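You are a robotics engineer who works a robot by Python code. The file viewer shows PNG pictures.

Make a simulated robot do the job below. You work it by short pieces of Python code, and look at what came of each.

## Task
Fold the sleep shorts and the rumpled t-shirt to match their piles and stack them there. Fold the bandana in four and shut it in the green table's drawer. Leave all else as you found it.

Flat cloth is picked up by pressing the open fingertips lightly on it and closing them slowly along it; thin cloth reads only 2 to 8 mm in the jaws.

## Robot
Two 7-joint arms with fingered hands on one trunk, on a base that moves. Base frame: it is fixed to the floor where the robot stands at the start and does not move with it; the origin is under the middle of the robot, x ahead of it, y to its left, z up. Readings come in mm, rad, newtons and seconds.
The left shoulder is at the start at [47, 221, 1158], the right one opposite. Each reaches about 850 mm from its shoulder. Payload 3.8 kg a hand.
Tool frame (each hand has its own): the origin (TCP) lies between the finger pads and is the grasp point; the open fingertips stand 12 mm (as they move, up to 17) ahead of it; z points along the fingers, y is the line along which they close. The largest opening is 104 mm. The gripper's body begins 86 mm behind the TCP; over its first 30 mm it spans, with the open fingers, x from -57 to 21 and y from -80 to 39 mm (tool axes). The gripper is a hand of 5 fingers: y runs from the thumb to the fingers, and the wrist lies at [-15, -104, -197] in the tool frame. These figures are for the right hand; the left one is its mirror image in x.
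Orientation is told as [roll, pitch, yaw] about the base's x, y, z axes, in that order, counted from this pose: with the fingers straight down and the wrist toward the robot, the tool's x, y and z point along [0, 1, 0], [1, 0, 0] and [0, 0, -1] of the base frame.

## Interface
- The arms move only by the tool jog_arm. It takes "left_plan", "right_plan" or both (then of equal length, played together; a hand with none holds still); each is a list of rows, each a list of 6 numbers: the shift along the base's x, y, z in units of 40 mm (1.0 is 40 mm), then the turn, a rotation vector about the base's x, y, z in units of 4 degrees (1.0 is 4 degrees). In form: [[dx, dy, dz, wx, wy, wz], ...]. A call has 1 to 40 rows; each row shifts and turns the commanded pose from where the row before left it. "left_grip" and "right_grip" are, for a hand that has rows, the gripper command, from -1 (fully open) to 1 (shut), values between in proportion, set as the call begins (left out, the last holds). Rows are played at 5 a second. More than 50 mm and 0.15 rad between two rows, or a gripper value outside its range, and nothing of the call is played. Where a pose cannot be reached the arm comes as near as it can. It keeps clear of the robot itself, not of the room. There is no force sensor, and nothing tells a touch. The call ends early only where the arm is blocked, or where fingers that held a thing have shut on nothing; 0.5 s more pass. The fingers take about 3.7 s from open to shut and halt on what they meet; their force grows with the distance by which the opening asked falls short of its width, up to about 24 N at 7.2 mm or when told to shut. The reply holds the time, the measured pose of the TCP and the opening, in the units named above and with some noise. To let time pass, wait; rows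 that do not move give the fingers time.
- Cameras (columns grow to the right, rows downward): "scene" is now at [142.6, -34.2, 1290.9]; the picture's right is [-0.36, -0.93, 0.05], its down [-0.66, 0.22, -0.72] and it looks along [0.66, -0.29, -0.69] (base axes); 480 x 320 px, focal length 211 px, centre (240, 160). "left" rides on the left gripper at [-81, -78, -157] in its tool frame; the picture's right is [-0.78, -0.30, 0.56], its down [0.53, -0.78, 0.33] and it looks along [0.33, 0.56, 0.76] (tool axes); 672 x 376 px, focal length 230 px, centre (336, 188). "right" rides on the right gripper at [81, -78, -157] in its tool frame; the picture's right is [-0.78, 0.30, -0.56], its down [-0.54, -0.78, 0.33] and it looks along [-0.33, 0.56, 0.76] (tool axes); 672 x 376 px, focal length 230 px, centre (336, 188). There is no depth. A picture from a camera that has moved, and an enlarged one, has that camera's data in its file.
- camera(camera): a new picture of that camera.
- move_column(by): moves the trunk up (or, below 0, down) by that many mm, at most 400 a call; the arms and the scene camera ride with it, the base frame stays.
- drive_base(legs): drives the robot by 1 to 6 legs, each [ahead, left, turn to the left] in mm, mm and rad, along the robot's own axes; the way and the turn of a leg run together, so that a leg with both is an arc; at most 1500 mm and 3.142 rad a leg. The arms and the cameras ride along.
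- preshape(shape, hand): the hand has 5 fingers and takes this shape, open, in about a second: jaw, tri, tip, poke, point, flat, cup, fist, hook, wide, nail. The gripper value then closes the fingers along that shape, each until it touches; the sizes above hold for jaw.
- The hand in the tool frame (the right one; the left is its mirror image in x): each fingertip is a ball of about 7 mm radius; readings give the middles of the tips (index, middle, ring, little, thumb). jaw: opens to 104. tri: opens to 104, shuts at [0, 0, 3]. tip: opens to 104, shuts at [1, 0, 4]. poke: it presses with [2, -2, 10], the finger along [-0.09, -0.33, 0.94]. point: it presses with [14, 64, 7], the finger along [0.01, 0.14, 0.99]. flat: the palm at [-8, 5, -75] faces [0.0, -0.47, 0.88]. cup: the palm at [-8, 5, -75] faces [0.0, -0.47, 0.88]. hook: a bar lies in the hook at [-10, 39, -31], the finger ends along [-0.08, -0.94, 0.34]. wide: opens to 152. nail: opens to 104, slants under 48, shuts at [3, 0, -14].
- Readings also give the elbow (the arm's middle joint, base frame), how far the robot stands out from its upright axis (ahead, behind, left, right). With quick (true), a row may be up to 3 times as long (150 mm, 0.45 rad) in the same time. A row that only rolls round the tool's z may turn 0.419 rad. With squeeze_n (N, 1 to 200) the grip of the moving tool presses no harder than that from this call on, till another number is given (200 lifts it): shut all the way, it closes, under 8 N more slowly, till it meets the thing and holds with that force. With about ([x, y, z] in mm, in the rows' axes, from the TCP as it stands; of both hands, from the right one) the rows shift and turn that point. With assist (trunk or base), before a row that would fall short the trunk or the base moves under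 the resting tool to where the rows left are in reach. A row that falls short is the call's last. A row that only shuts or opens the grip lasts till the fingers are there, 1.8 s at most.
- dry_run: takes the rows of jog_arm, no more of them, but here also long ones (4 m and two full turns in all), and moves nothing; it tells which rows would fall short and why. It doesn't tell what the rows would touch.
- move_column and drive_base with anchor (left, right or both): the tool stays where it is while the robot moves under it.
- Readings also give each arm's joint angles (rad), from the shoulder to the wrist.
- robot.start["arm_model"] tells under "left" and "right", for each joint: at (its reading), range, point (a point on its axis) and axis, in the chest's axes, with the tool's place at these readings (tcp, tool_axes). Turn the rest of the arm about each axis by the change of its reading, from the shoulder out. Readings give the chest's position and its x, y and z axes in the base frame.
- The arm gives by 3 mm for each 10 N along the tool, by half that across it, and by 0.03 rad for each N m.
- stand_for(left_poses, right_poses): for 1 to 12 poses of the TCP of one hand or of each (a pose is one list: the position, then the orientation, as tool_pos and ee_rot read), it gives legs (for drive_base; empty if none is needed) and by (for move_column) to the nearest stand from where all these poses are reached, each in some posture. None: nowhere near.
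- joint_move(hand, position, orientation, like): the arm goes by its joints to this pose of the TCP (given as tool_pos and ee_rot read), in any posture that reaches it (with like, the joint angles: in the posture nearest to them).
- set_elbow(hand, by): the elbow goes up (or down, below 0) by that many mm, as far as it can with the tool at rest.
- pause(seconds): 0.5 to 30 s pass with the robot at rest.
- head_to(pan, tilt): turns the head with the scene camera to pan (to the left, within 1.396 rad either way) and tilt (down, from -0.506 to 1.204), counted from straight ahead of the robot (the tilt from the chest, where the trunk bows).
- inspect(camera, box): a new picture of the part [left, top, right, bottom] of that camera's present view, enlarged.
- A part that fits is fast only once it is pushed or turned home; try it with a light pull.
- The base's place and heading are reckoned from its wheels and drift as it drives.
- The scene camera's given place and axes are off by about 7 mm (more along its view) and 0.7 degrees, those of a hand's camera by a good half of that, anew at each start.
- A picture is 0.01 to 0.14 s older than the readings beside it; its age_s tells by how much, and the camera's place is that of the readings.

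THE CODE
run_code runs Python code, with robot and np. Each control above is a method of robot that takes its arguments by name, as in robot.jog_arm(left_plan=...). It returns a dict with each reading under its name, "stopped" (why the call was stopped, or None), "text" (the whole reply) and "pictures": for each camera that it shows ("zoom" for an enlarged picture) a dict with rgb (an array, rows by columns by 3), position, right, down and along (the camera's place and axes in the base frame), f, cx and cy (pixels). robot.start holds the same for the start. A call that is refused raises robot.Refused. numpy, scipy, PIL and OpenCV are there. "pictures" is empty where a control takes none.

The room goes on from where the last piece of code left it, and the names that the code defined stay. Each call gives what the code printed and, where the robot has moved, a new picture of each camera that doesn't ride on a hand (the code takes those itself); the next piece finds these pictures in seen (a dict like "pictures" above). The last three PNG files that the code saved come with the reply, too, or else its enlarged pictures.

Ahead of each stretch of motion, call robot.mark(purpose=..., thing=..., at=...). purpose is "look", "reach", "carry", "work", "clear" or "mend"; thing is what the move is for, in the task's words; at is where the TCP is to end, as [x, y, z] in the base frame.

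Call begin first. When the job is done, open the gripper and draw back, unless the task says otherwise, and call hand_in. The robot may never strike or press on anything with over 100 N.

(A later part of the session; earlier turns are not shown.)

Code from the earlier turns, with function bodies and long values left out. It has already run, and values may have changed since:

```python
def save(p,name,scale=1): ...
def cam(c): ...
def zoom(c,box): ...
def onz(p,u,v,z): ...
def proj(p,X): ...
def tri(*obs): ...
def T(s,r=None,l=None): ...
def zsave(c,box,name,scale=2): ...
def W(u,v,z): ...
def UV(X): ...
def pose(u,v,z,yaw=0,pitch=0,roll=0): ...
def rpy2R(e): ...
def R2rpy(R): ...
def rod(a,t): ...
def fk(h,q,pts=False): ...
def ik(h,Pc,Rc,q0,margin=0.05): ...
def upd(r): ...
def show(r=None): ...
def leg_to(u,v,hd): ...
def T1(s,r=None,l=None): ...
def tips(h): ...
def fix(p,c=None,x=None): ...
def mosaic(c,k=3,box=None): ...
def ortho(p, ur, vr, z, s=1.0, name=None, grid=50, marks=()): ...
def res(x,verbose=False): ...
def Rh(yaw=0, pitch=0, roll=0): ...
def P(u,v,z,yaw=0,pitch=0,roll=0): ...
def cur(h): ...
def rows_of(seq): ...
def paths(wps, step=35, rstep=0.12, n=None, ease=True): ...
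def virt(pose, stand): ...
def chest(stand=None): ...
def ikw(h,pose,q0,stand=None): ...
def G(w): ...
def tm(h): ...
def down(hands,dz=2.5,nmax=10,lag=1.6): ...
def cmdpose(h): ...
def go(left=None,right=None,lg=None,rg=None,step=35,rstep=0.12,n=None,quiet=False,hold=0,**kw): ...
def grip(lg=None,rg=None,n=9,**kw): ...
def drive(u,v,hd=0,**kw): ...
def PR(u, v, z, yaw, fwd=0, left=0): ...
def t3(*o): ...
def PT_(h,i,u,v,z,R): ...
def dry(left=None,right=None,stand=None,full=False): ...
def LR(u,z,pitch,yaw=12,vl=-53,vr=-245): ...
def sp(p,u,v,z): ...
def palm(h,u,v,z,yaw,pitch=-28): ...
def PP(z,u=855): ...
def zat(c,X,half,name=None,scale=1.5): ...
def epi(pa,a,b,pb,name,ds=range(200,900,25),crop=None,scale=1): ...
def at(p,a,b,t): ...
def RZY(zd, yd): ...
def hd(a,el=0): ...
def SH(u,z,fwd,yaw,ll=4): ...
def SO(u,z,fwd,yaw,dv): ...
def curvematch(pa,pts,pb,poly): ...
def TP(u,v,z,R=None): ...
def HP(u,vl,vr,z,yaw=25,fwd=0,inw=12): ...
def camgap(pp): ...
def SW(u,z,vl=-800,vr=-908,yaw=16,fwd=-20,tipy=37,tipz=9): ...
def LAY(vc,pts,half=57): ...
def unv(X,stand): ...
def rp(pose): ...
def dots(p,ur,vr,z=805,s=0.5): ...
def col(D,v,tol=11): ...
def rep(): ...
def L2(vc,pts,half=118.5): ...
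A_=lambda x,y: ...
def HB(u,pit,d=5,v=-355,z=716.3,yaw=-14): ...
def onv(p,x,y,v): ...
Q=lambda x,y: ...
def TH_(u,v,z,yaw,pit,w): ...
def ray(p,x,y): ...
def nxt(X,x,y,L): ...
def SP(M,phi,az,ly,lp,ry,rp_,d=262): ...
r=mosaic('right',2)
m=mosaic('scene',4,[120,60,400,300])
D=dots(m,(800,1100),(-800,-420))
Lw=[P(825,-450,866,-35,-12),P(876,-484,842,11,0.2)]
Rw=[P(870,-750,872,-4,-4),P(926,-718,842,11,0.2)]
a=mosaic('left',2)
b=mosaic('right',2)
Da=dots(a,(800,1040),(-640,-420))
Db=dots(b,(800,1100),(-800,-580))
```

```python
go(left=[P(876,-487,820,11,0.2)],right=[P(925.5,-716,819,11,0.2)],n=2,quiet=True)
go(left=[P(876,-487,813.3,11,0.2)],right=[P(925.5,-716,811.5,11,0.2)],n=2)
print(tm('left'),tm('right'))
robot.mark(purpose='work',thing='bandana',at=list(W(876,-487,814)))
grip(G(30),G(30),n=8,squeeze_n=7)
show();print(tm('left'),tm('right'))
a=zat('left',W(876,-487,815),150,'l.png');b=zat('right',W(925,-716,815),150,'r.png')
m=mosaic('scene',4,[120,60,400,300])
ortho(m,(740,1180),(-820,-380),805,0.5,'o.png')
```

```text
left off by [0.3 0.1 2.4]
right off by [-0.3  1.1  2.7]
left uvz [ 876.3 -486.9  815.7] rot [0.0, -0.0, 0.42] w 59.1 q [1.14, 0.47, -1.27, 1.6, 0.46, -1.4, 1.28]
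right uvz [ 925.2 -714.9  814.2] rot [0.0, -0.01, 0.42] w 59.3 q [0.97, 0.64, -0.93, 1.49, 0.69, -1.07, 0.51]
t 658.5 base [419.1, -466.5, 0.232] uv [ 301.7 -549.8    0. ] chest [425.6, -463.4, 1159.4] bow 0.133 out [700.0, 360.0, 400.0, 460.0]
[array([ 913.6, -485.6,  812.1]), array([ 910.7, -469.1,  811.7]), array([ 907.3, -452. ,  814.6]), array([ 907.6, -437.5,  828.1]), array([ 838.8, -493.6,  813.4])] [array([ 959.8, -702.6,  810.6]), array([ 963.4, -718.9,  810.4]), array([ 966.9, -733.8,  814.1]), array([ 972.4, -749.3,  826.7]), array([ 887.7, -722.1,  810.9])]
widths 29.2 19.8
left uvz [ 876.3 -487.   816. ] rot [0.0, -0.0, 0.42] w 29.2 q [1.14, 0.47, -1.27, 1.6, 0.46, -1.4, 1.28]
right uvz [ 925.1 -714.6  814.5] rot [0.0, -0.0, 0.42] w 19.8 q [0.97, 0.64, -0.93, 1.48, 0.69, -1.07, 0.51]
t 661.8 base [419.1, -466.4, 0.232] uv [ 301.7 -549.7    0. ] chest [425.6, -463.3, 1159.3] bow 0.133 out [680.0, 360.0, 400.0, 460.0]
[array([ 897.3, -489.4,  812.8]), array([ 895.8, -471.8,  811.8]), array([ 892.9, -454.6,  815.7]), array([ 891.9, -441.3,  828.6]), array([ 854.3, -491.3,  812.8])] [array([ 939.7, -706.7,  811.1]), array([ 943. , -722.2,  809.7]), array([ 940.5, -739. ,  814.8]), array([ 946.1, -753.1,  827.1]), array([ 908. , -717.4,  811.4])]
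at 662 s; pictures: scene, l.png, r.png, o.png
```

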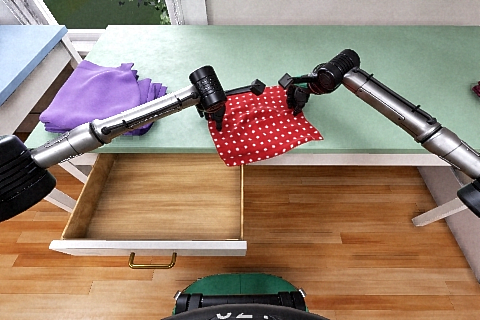

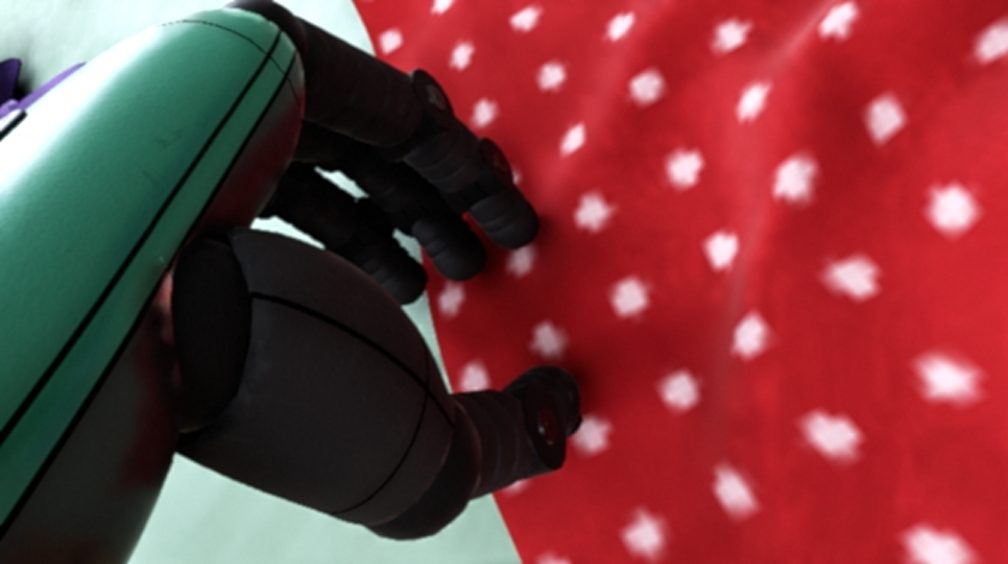

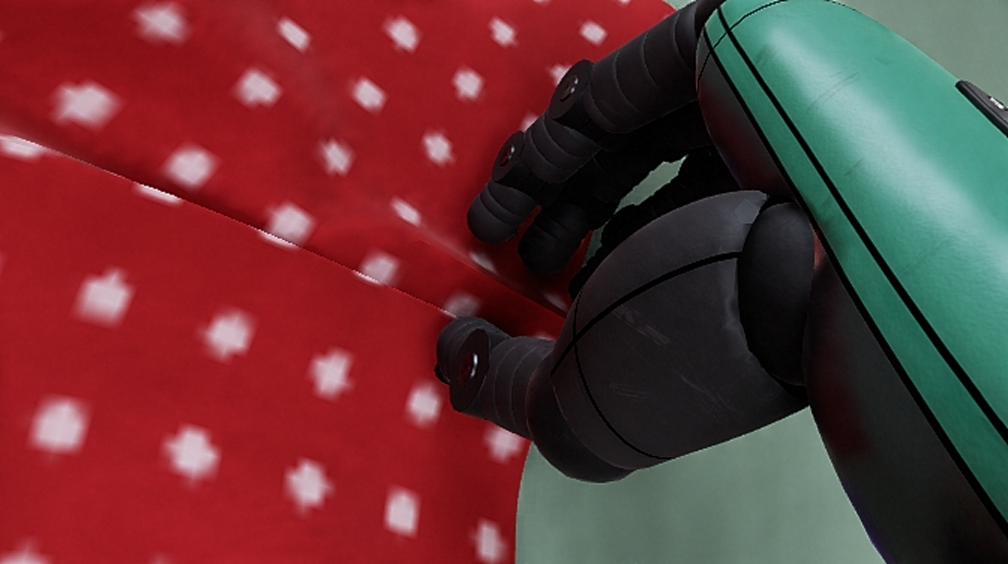

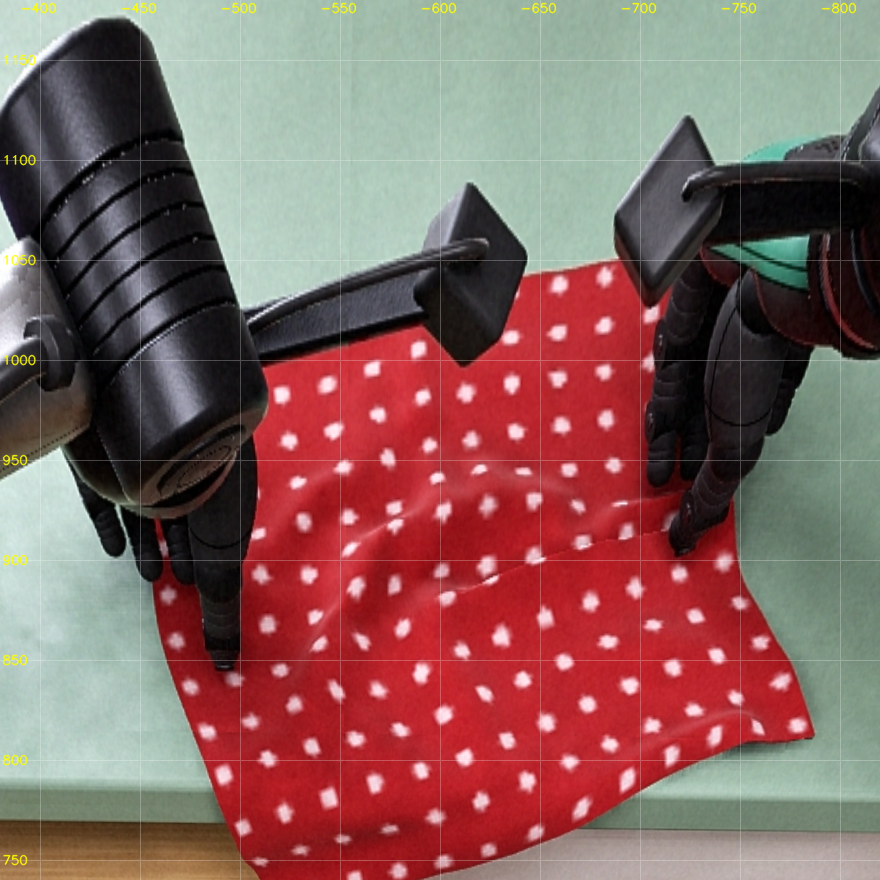

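```python
robot.mark(purpose='mend',thing='bandana',at=list(W(876,-487,814)))
grip(lg=G(60),n=7)
go(left=[P(876,-487,812.4,11,-0.7)],n=2)
print(tm('left'))
a=mosaic('left',2)
ortho(a,(780,1040),(-640,-420),805,0.4,'l.png',marks=[t for t in tm('left')])
Da=dots(a,(800,1040),(-640,-420))
for t in[(878,-488),(881,-511),(902,-484),(855,-493)]: print(t,np.round(Da[np.argmin(np.linalg.norm(Da-t,axis=1))],1))
```

```text
widths 60.0 19.6
left off by [0.6 0.1 3.1]
left uvz [ 876.6 -486.9  815.5] rot [0.0, -0.01, 0.42] w 59.6 q [1.14, 0.47, -1.27, 1.61, 0.44, -1.4, 1.29]
right uvz [ 925.1 -714.7  814.5] rot [0.0, -0.0, 0.42] w 19.6 q [0.97, 0.64, -0.93, 1.48, 0.69, -1.07, 0.51]
t 664.6 base [419.1, -466.4, 0.232] uv [ 301.7 -549.7    0. ] chest [425.6, -463.4, 1159.3] bow 0.133 out [680.0, 360.0, 400.0, 460.0]
[array([ 914.4, -485.8,  811.9]), array([ 909.7, -468.9,  811.6]), array([ 908.1, -451.9,  816.5]), array([ 906.2, -437. ,  828.1]), array([ 839.7, -494.1,  812. ])]
(878, -488) [ 876.2 -484.2]
(881, -511) [ 877.4 -508.1]
(902, -484) [ 901.8 -504.8]
(855, -493) [ 852.4 -492. ]
at 665 s; pictures: scene, l.png
```

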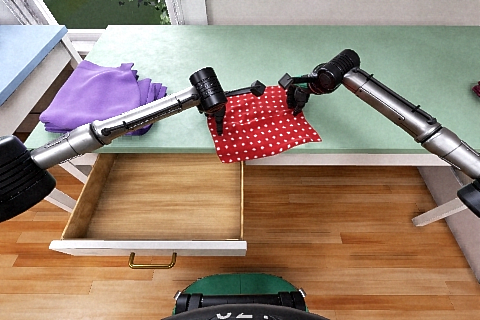

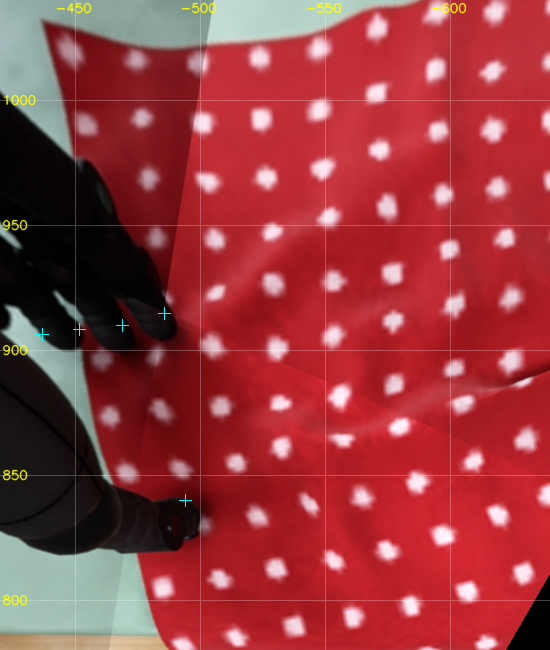

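```python
robot.mark(purpose='work',thing='bandana',at=list(W(876,-487,814)))
grip(lg=G(32),n=8,squeeze_n=7)
print(tm('left'))
a=zat('left',W(876,-487,815),150,'l.png')
m=mosaic('scene',4,[120,60,400,300])
ortho(m,(740,1180),(-820,-380),805,0.5,'o.png')
```

```text
widths 21.4 19.6
[array([ 893.4, -488.9,  812.1]), array([ 889.1, -473.2,  811.6]), array([ 881.9, -457.1,  815.3]), array([ 880.6, -443.1,  827. ]), array([ 858.5, -490.8,  813.3])]
at 667 s; pictures: scene, l.png, o.png
```

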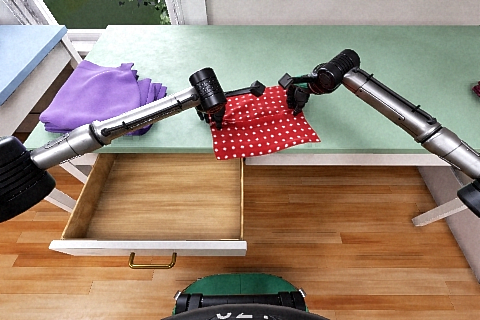

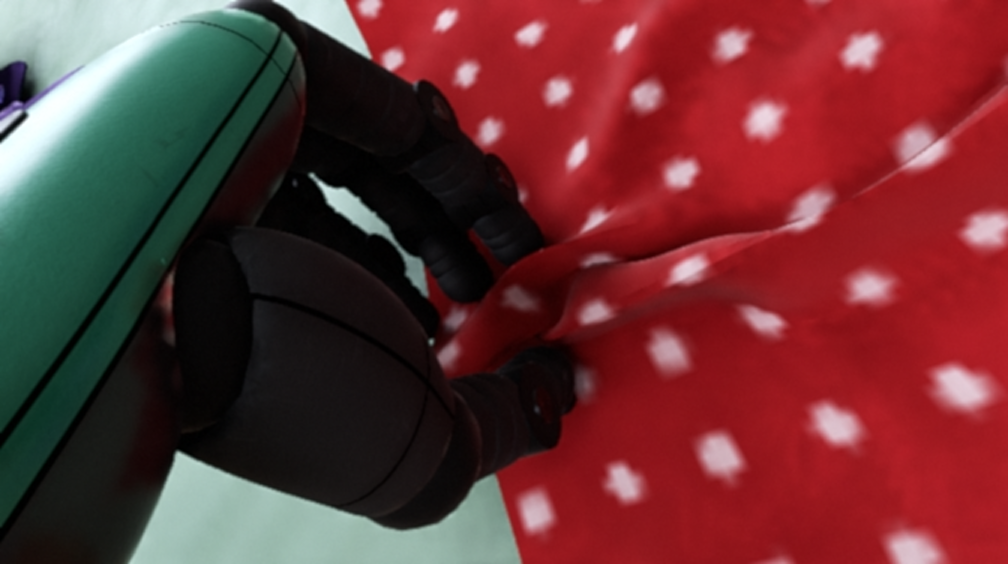

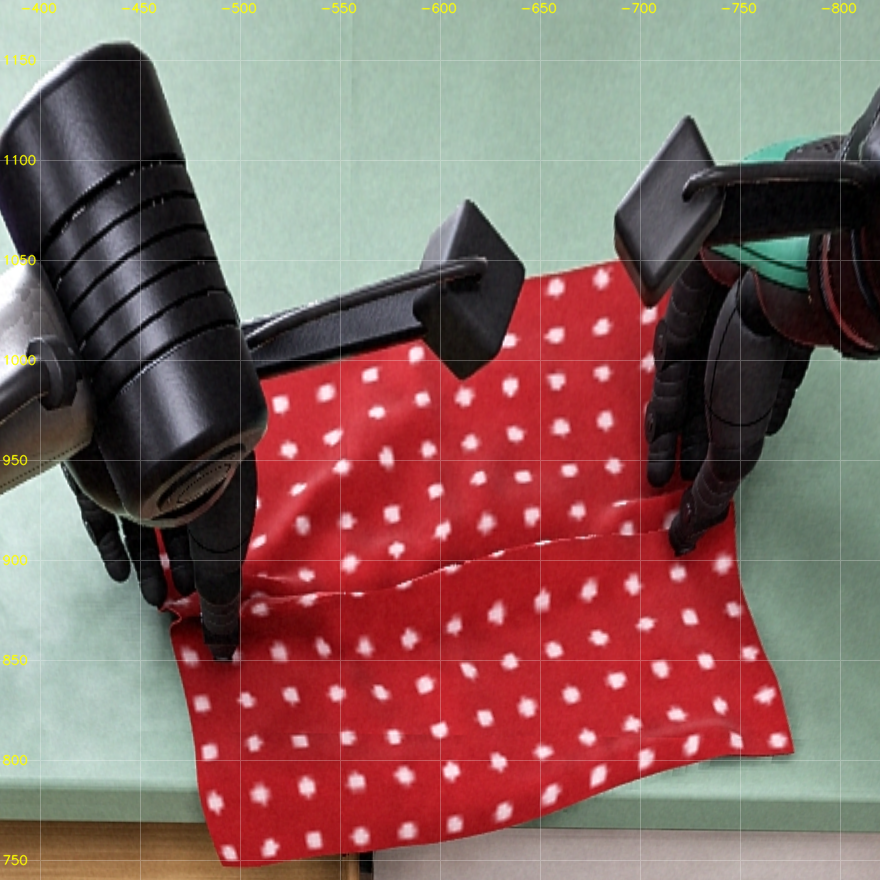

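```python
grip(1,1,n=8,squeeze_n=7)
grip(1,1,n=2,squeeze_n=16)
print(tm('left'),tm('right'))
go(left=[P(878,-486,850,10,0)],right=[P(922,-717,849,10,0)],step=10)
print(tm('left'),tm('right'))
a=zat('left',W(878,-497,840),170,'l.png');b=zat('right',W(922,-706,840),170,'r.png')
m=mosaic('scene',4,[120,60,400,300])
ortho(m,(740,1180),(-820,-380),805,0.5,'o.png')
```

```text
widths 8.5 7.6
widths 3.0 4.8
[array([ 884.3, -491.1,  811.4]), array([ 878.2, -476.4,  812.6]), array([ 873.6, -458.4,  813.7]), array([ 872.3, -445.6,  826.8]), array([ 869.1, -489.6,  813.9])] [array([ 931.7, -708.1,  811.6]), array([ 933.1, -724.5,  811.5]), array([ 933.1, -740.3,  813. ]), array([ 938. , -755.9,  825.6]), array([ 920.3, -716. ,  812.6])]
left uvz [ 878.4 -485.8  850.2] rot [0.0, -0.0, 0.4] w 0.9 q [1.18, 0.48, -1.23, 1.65, 0.5, -1.46, 1.23]
right uvz [ 921.  -715.8  849.4] rot [0.0, 0.0, 0.4] w 2.8 q [1.0, 0.66, -0.9, 1.56, 0.71, -1.16, 0.54]
t 671.8 base [419.1, -466.4, 0.232] uv [ 301.7 -549.7    0. ] chest [426.6, -463.2, 1159.3] bow 0.134 out [670.0, 360.0, 400.0, 460.0]
[array([ 887.1, -491.2,  846.7]), array([ 881.5, -474.2,  847. ]), array([ 874.4, -457.9,  849.4]), array([ 873.5, -443.7,  862.3]), array([ 873. , -488.3,  847.9])] [array([ 926.9, -707.6,  845.3]), array([ 928. , -726.1,  846.2]), array([ 927.3, -741.7,  849.2]), array([ 931.7, -756.8,  861.2]), array([ 917.2, -715.4,  848.8])]
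at 672 s; pictures: scene, l.png, r.png, o.png
```

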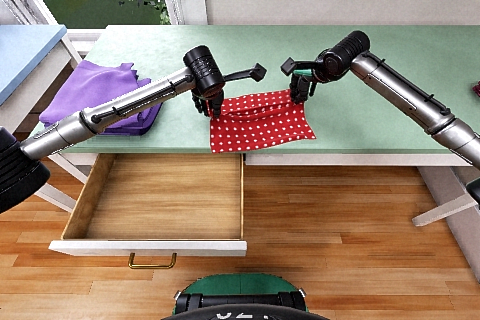

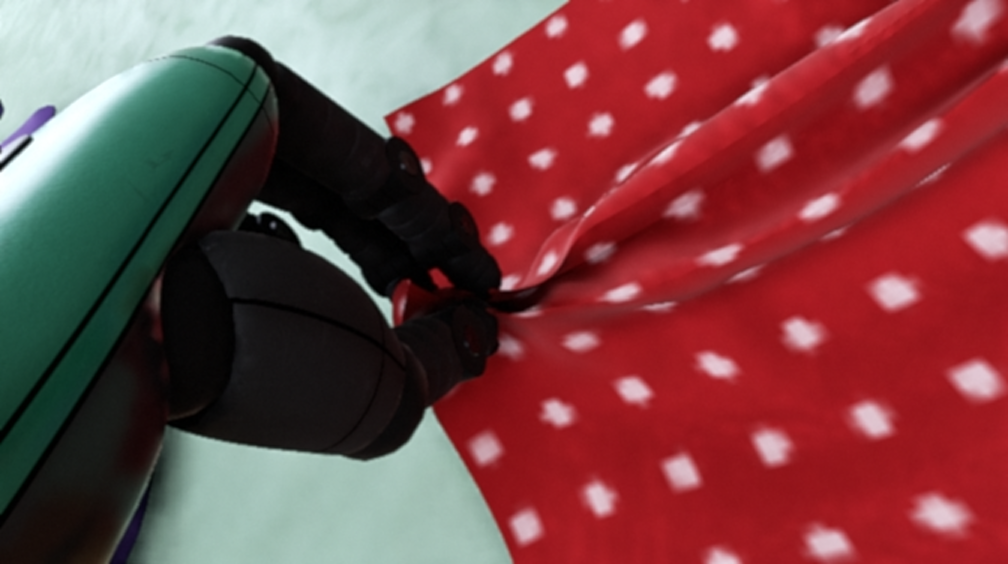

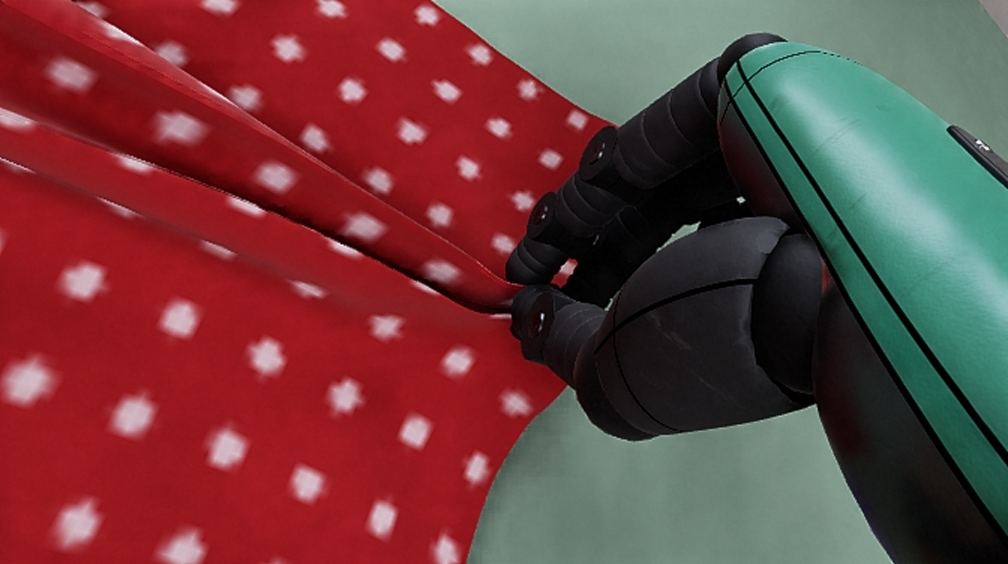

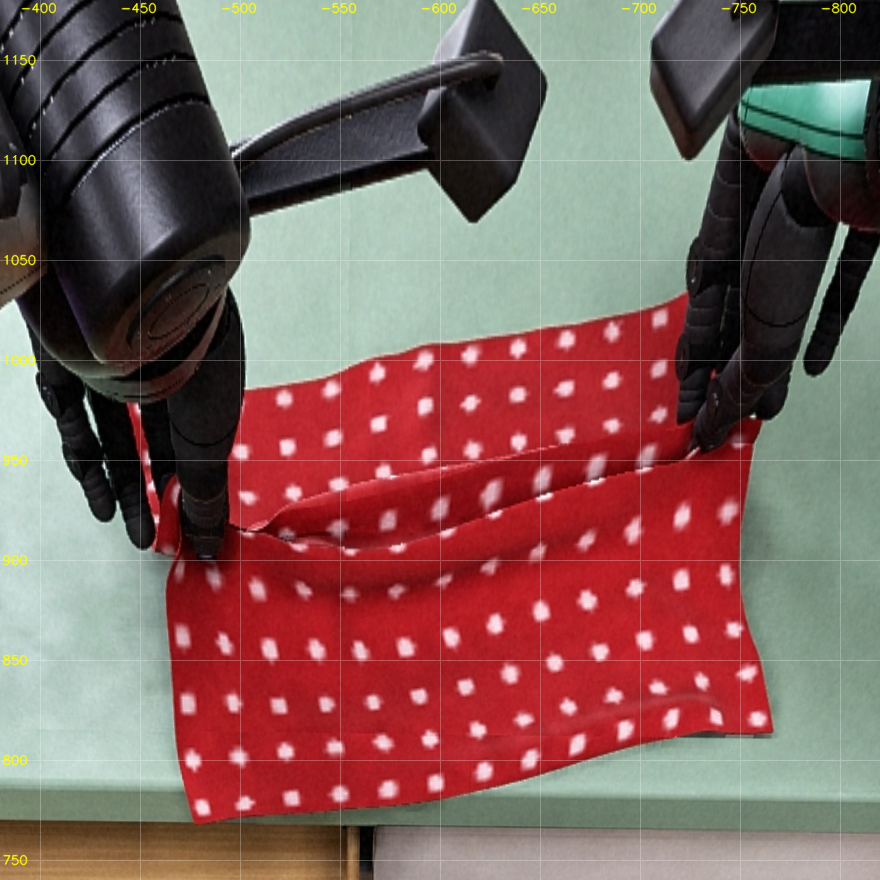

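```python
def L2y(uc,vc,z,yaw,fwd,half=118):
    d=np.array([-np.sin(np.radians(yaw)),np.cos(np.radians(yaw))])*half
    return (P(uc+d[0],vc+d[1],z,yaw,-fwd),P(uc-d[0],vc-d[1],z,yaw,-fwd))
pts=[L2y(905,-598,905,9,4),L2y(930,-585,950,6,12),L2y(1000,-555,958,3,20),L2y(1082,-530,950,0,25)]
lay=L2(-530,[(1082,930,25),(1040,908,28),(975,882,32),(910,853,35),(860,831,37),(835,824,38)],118)
print([camgap(p) for p in pts])
if dry(left=[p[0] for p in pts+lay],right=[p[1] for p in pts+lay]):
    robot.mark(purpose='work',thing='bandana',at=list(W(1082,-412,950)))
    go(left=[p[0] for p in pts],right=[p[1] for p in pts],step=22)
    a=zat('left',W(1082,-500,880),230,'l.png');b=zat('right',W(1082,-560,880),230,'r.png')
    s=zat('scene',W(1082,-530,880),70,'s.png',2)
```

```text
[74, 74, 74, 74]
every row is in reach
left uvz [1081.8 -411.6  950.2] rot [-0.0, -0.43, 0.23] w 0.2 q [1.38, 0.41, -1.18, 1.07, 0.43, -0.8, 0.89]
right uvz [1082.  -646.7  950.3] rot [0.0, -0.44, 0.23] w 2.8 q [1.27, 0.26, -0.95, 1.04, 0.26, -0.86, 0.79]
t 675.3 base [419.1, -466.4, 0.232] uv [ 301.7 -549.7    0. ] chest [426.9, -463.2, 1158.3] bow 0.135 out [810.0, 360.0, 390.0, 360.0]
at 676 s; pictures: scene, l.png, r.png, s.png
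```

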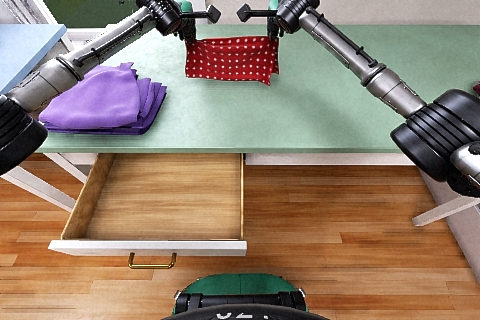

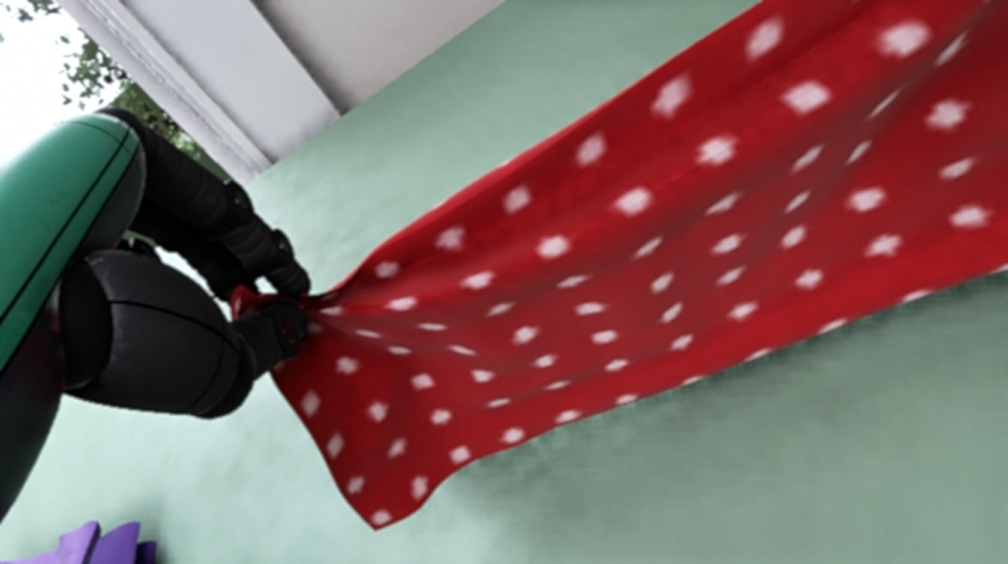

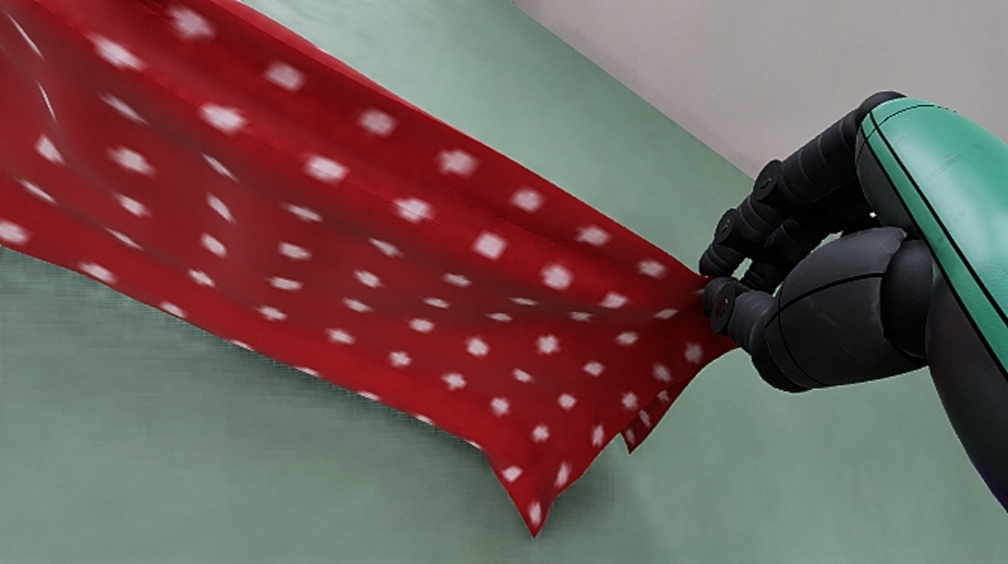

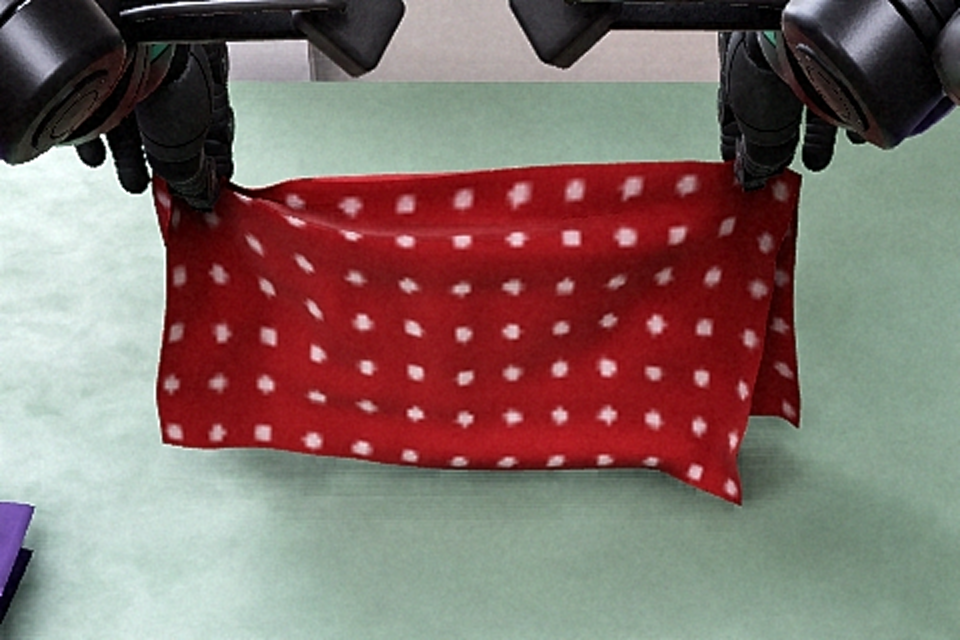

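```python
print('near R',t3((b,535,537),(s,740,503)))
print('far R',t3((b,631,453),(s,799,427)))
print('near L',t3((a,376,529),(s,164,443)))
print('kink',t3((b,484,450),(s,668,463)))
```

```text
near R (array([1040. , -654.4,  809.1]), array([3.6, 3.3]))
far R (array([1086.9, -687.6,  818.2]), array([2.5, 2.8]))
near L (array([1041.3, -381.2,  844.7]), array([0.6, 0.6]))
kink (array([1063. , -618.4,  815.4]), array([7.2, 6.3]))
at 676 s; pictures: none, as the robot has not moved
```

```python
back=L2(-530,[(960,962,15),(820,955,4),(752,925,0),(748,905,-2)],118)
for pe in(20,30,36):
    lay2=L2(-530,[(790,878,-pe*.3),(840,853,-pe*.6),(895,834,-pe*.9),(932,825,-pe)],118)
    print(pe);dry(left=[p[0] for p in back+lay2],right=[p[1] for p in back+lay2])
print(robot.start['arm_model']['left'])
```

```text
20
every row is in reach
30
every row is in reach
36
left hand would fall short: row 8 (row 8: the arm is stretched; short by 4.0 mm and 0.0 rad; the last pose is in reach with the trunk moved by -100.0 mm; with assist the robot looks for a place from which the rows are in reach)
right hand would fall short: row 8 (row 8: the arm is stretched; short by 7.0 mm and 0.017 rad; the last pose is in reach with the trunk moved by -150.0 mm; with assist the robot looks for a place from which the rows are in reach)
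{'at': [1.13987, 0.83252, -1.13429, 2.10487, 0.65956, -1.48231, 1.13726], 'range': [[-1.15192, 2.96706], [-0.40143, 2.56563], [-2.56563, 2.56563], [0.03491, 2.51327], [-2.86234, 2.86234], [-2.00713, 2.00713], [-3.00197, 3.00197]], 'point': [[39.7, 152.1, 0.2], [39.7, 221.1, 0.2], [93.3, 285.9, -24.4], [241.6, 419.1, -78.7], [307.2, 334.1, -59.9], [388.6, 133.0, -8.0], [427.3, 133.2, -47.0]], 'axis': [[0.0, -1.0, 0.0], [0.4175, 0.0, 0.9087], [-0.6116, -0.7396, 0.281], [-0.0942, -0.2846, -0.954], [-0.3648, 0.9015, -0.2329], [-0.6421, -0.4247, -0.6383], [-0.7039, -0.0033, 0.7103]], 'slides': [False, False, False, False, False, False, False], 'tcp': [518.7, 118.6, -189.3], 'tool_axes': [[-0.0059, 1.0, -0.0012], [0.9909, 0.006, 0.1347], [0.1347, -0.0004, -0.9909]]}
(h, pose, q0, stand=None)
at 676 s; pictures: scene
```

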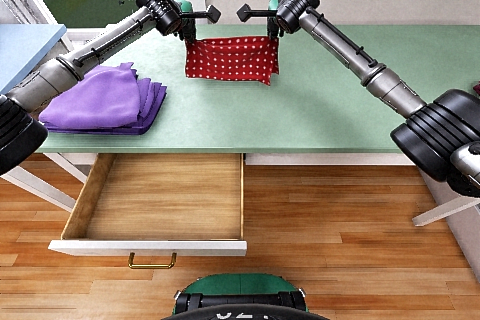

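```python
back=L2(-530,[(960,962,16),(820,958,5),(765,938,0),(752,912,-3)],118)
robot.mark(purpose='work',thing='bandana',at=list(W(924,-412,825)))
fw=L2(-530,[(790,893,-8),(835,872,-16)],118)
go(left=[p[0] for p in back+fw],right=[p[1] for p in back+fw],step=26)
s=zat('scene',W(800,-530,820),85,'s.png',2)
a=zat('left',W(800,-480,820),230,'l.png');b=zat('right',W(800,-590,820),230,'r.png')
```

```text
left uvz [ 834.7 -412.6  872.4] rot [-0.0, 0.29, 0.22] w 0.2 q [1.24, 0.71, -1.16, 1.72, 0.96, -1.48, 0.9]
right uvz [ 834.2 -647.   872.2] rot [0.0, 0.28, 0.23] w 2.5 q [1.02, 0.5, -0.88, 1.7, 0.71, -1.66, 0.82]
t 680.7 base [419.1, -466.4, 0.232] uv [ 301.7 -549.7    0. ] chest [426.9, -463.4, 1158.6] bow 0.135 out [600.0, 360.0, 470.0, 420.0]
at 681 s; pictures: scene, s.png, l.png, r.png
```

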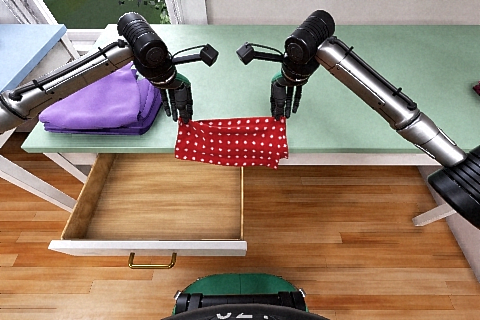

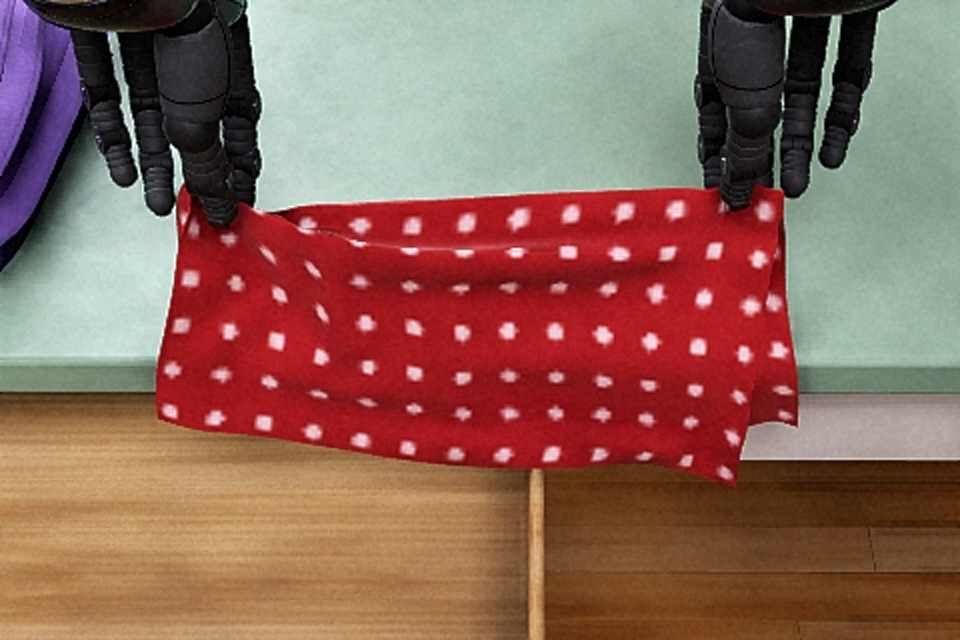

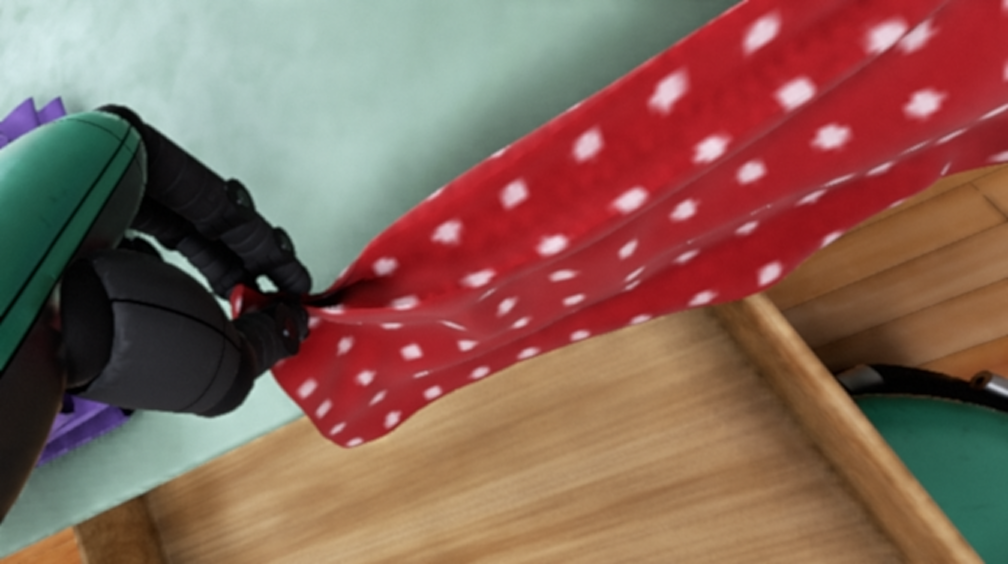

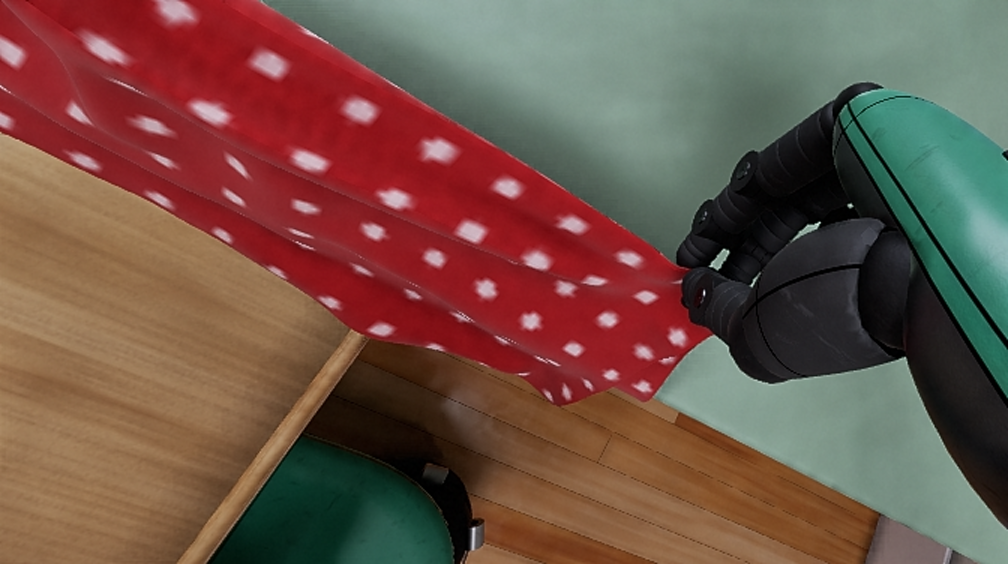

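```python
fw=L2(-530,[(880,845,-23),(908,830,-28),(926,825,-30)],118)
go(left=[p[0] for p in fw],right=[p[1] for p in fw],step=20)
m=mosaic('scene',4,[120,60,400,300])
ortho(m,(740,1040),(-750,-310),805,0.5,'o.png')
a=zat('left',W(890,-450,815),230,'l.png');b=zat('right',W(890,-610,815),230,'r.png')
print(tm('left'),tm('right'))
```

```text
left uvz [ 926.1 -412.3  825.2] rot [0.0, 0.52, 0.23] w 0.2 q [1.38, 0.25, -1.19, 0.75, 1.09, -1.43, 0.45]
right uvz [ 925.8 -647.6  825.1] rot [0.0, 0.52, 0.23] w 2.5 q [1.29, 0.12, -0.89, 0.71, 0.78, -1.5, 0.44]
t 683.3 base [419.1, -466.4, 0.232] uv [ 301.7 -549.7    0. ] chest [426.8, -463.3, 1159.0] bow 0.134 out [700.0, 360.0, 340.0, 310.0]
[array([ 931. , -419.1,  818.3]), array([ 927.5, -401.1,  821.6]), array([ 925.4, -384.9,  824.4]), array([ 934.3, -369.9,  834.5]), array([ 920. , -413.8,  826. ])] [array([ 930.2, -640.5,  817.9]), array([ 928.8, -658.9,  819.7]), array([ 927.3, -674.2,  824. ]), array([ 934.8, -689.8,  833.5]), array([ 922.6, -647.1,  825.8])]
at 683 s; pictures: scene, o.png, l.png, r.png
```

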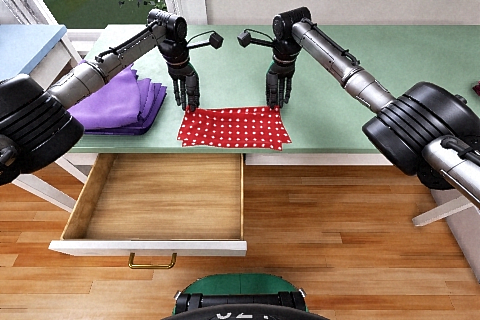

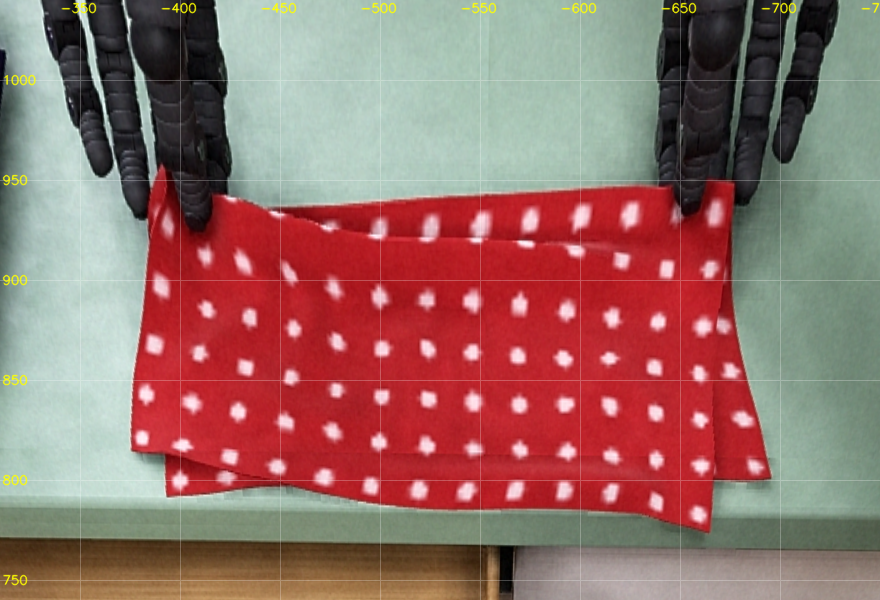

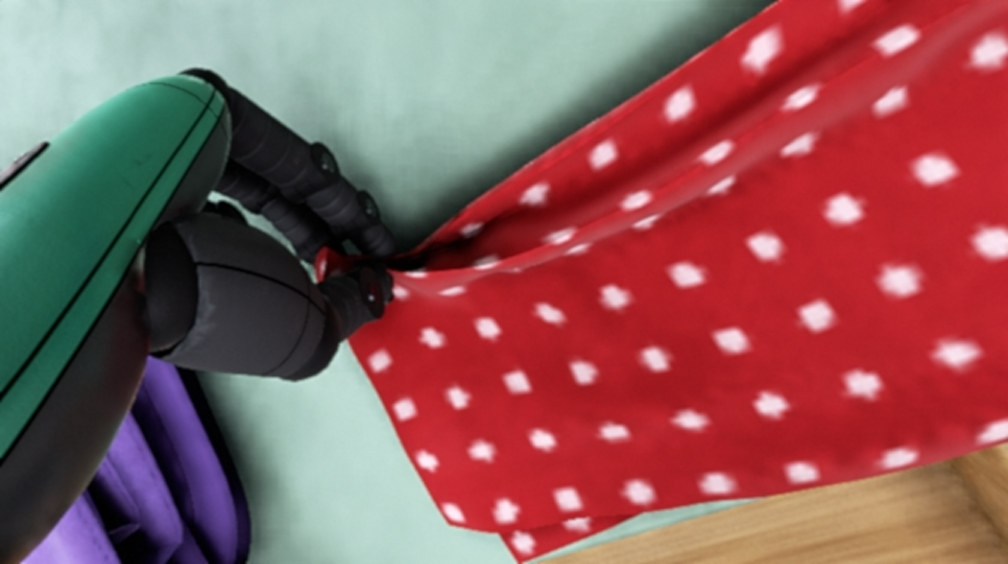

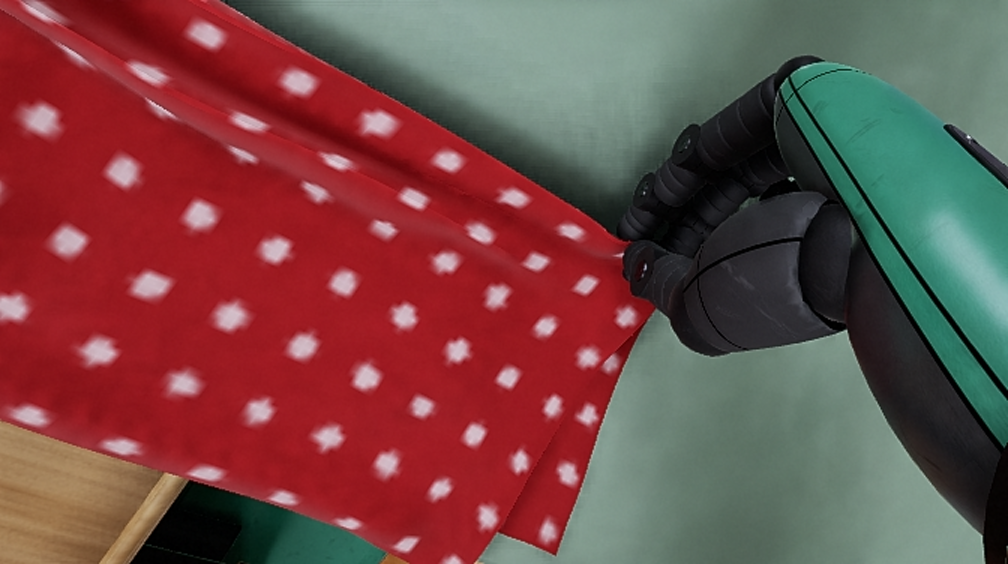

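```python
robot.mark(purpose='clear',thing='bandana',at=list(W(945,-412,826)))
go(left=[TH_(920,-413,828,0,22,14),TH_(918,-413,826,0,10,42)],right=[TH_(922,-648,828,0,22,14),TH_(922,-648,826,0,10,42)],lg=G(42),rg=G(42),n=4)
m=mosaic('scene',4,[120,60,400,300])
ortho(m,(740,1040),(-750,-310),805,0.5,'o.png')
a=zat('left',W(890,-450,815),230,'l.png');b=zat('right',W(890,-610,815),230,'r.png')
print(tm('left'),tm('right'))
```

```text
left uvz [ 946.6 -412.8  823.8] rot [-0.0, 0.18, 0.22] w 43.0 q [1.29, 0.48, -1.24, 1.19, 0.89, -1.18, 0.72]
right uvz [ 949.6 -647.1  823.7] rot [0.0, 0.17, 0.23] w 41.9 q [1.15, 0.31, -0.96, 1.14, 0.64, -1.3, 0.65]
t 684.6 base [419.1, -466.4, 0.232] uv [ 301.7 -549.7    0. ] chest [426.8, -463.3, 1158.9] bow 0.134 out [720.0, 360.0, 410.0, 370.0]
[array([ 973.6, -418.6,  814.4]), array([ 973.7, -402.3,  815.3]), array([ 974.8, -385.5,  818.4]), array([ 979.9, -371. ,  829.4]), array([ 917.7, -412.1,  826.1])] [array([ 976.5, -640.5,  815. ]), array([ 975.4, -658.5,  814.8]), array([ 978.4, -675.3,  818.5]), array([ 981.1, -690. ,  830.1]), array([ 920.7, -646.8,  825.8])]
at 685 s; pictures: scene, o.png, l.png, r.png
```

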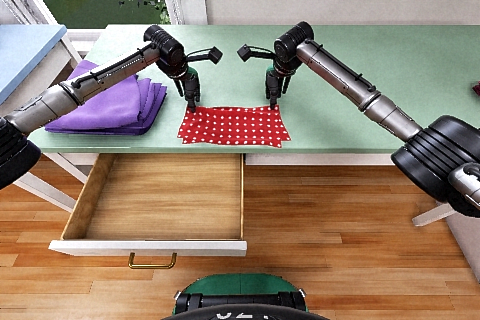

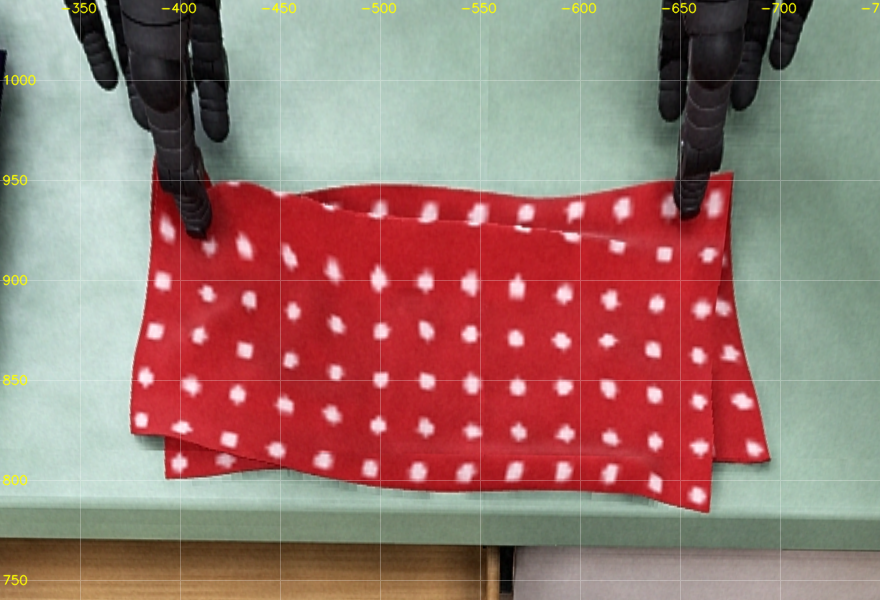

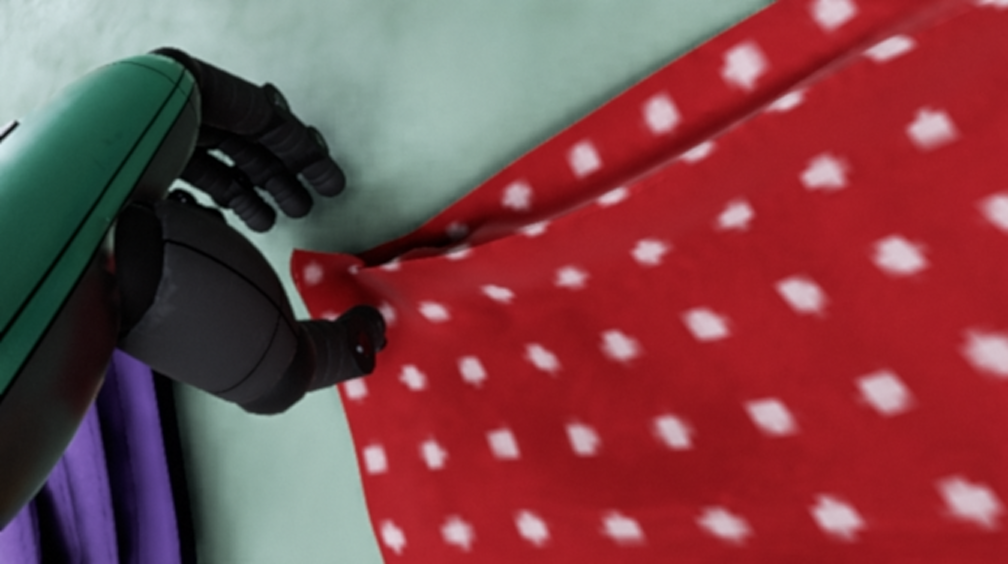

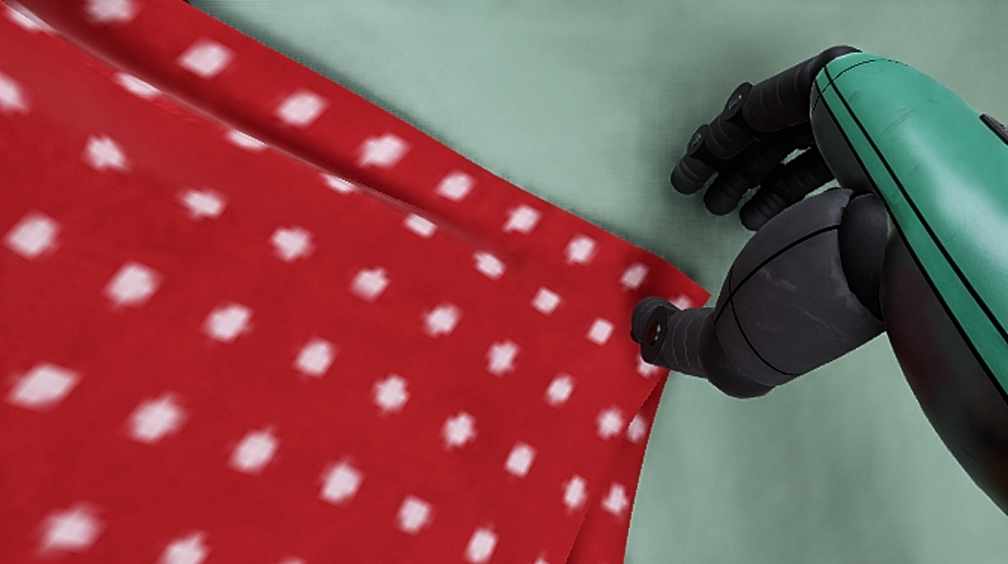

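```python
robot.mark(purpose='work',thing='bandana',at=list(W(900,-415,822)))
go(left=[TH_(908,-415,824,0,-8,42),TH_(902,-417,814.0,0,-18,42)],right=[TH_(903,-647,823,0,-8,42),TH_(893,-645,812.5,0,-18,42)],n=3,quiet=True)
print(tm('left')[4],tm('right')[4])
go(left=[TH_(888,-420,814.0,0,-18,42)],right=[TH_(905,-649,812.5,0,-18,42)],n=3,quiet=True)
print(tm('left')[4],tm('right')[4])
m=mosaic('scene',4,[120,60,400,300])
ortho(m,(740,1040),(-750,-310),805,0.5,'o.png')
a=zat('left',W(890,-450,815),230,'l.png');b=zat('right',W(890,-610,815),230,'r.png')
```

```text
[ 901.9 -416.4  814.1] [ 891.8 -643.6  813.4]
[ 887.8 -419.4  814.3] [ 903.9 -647.4  812.9]
at 687 s; pictures: scene, o.png, l.png, r.png
```

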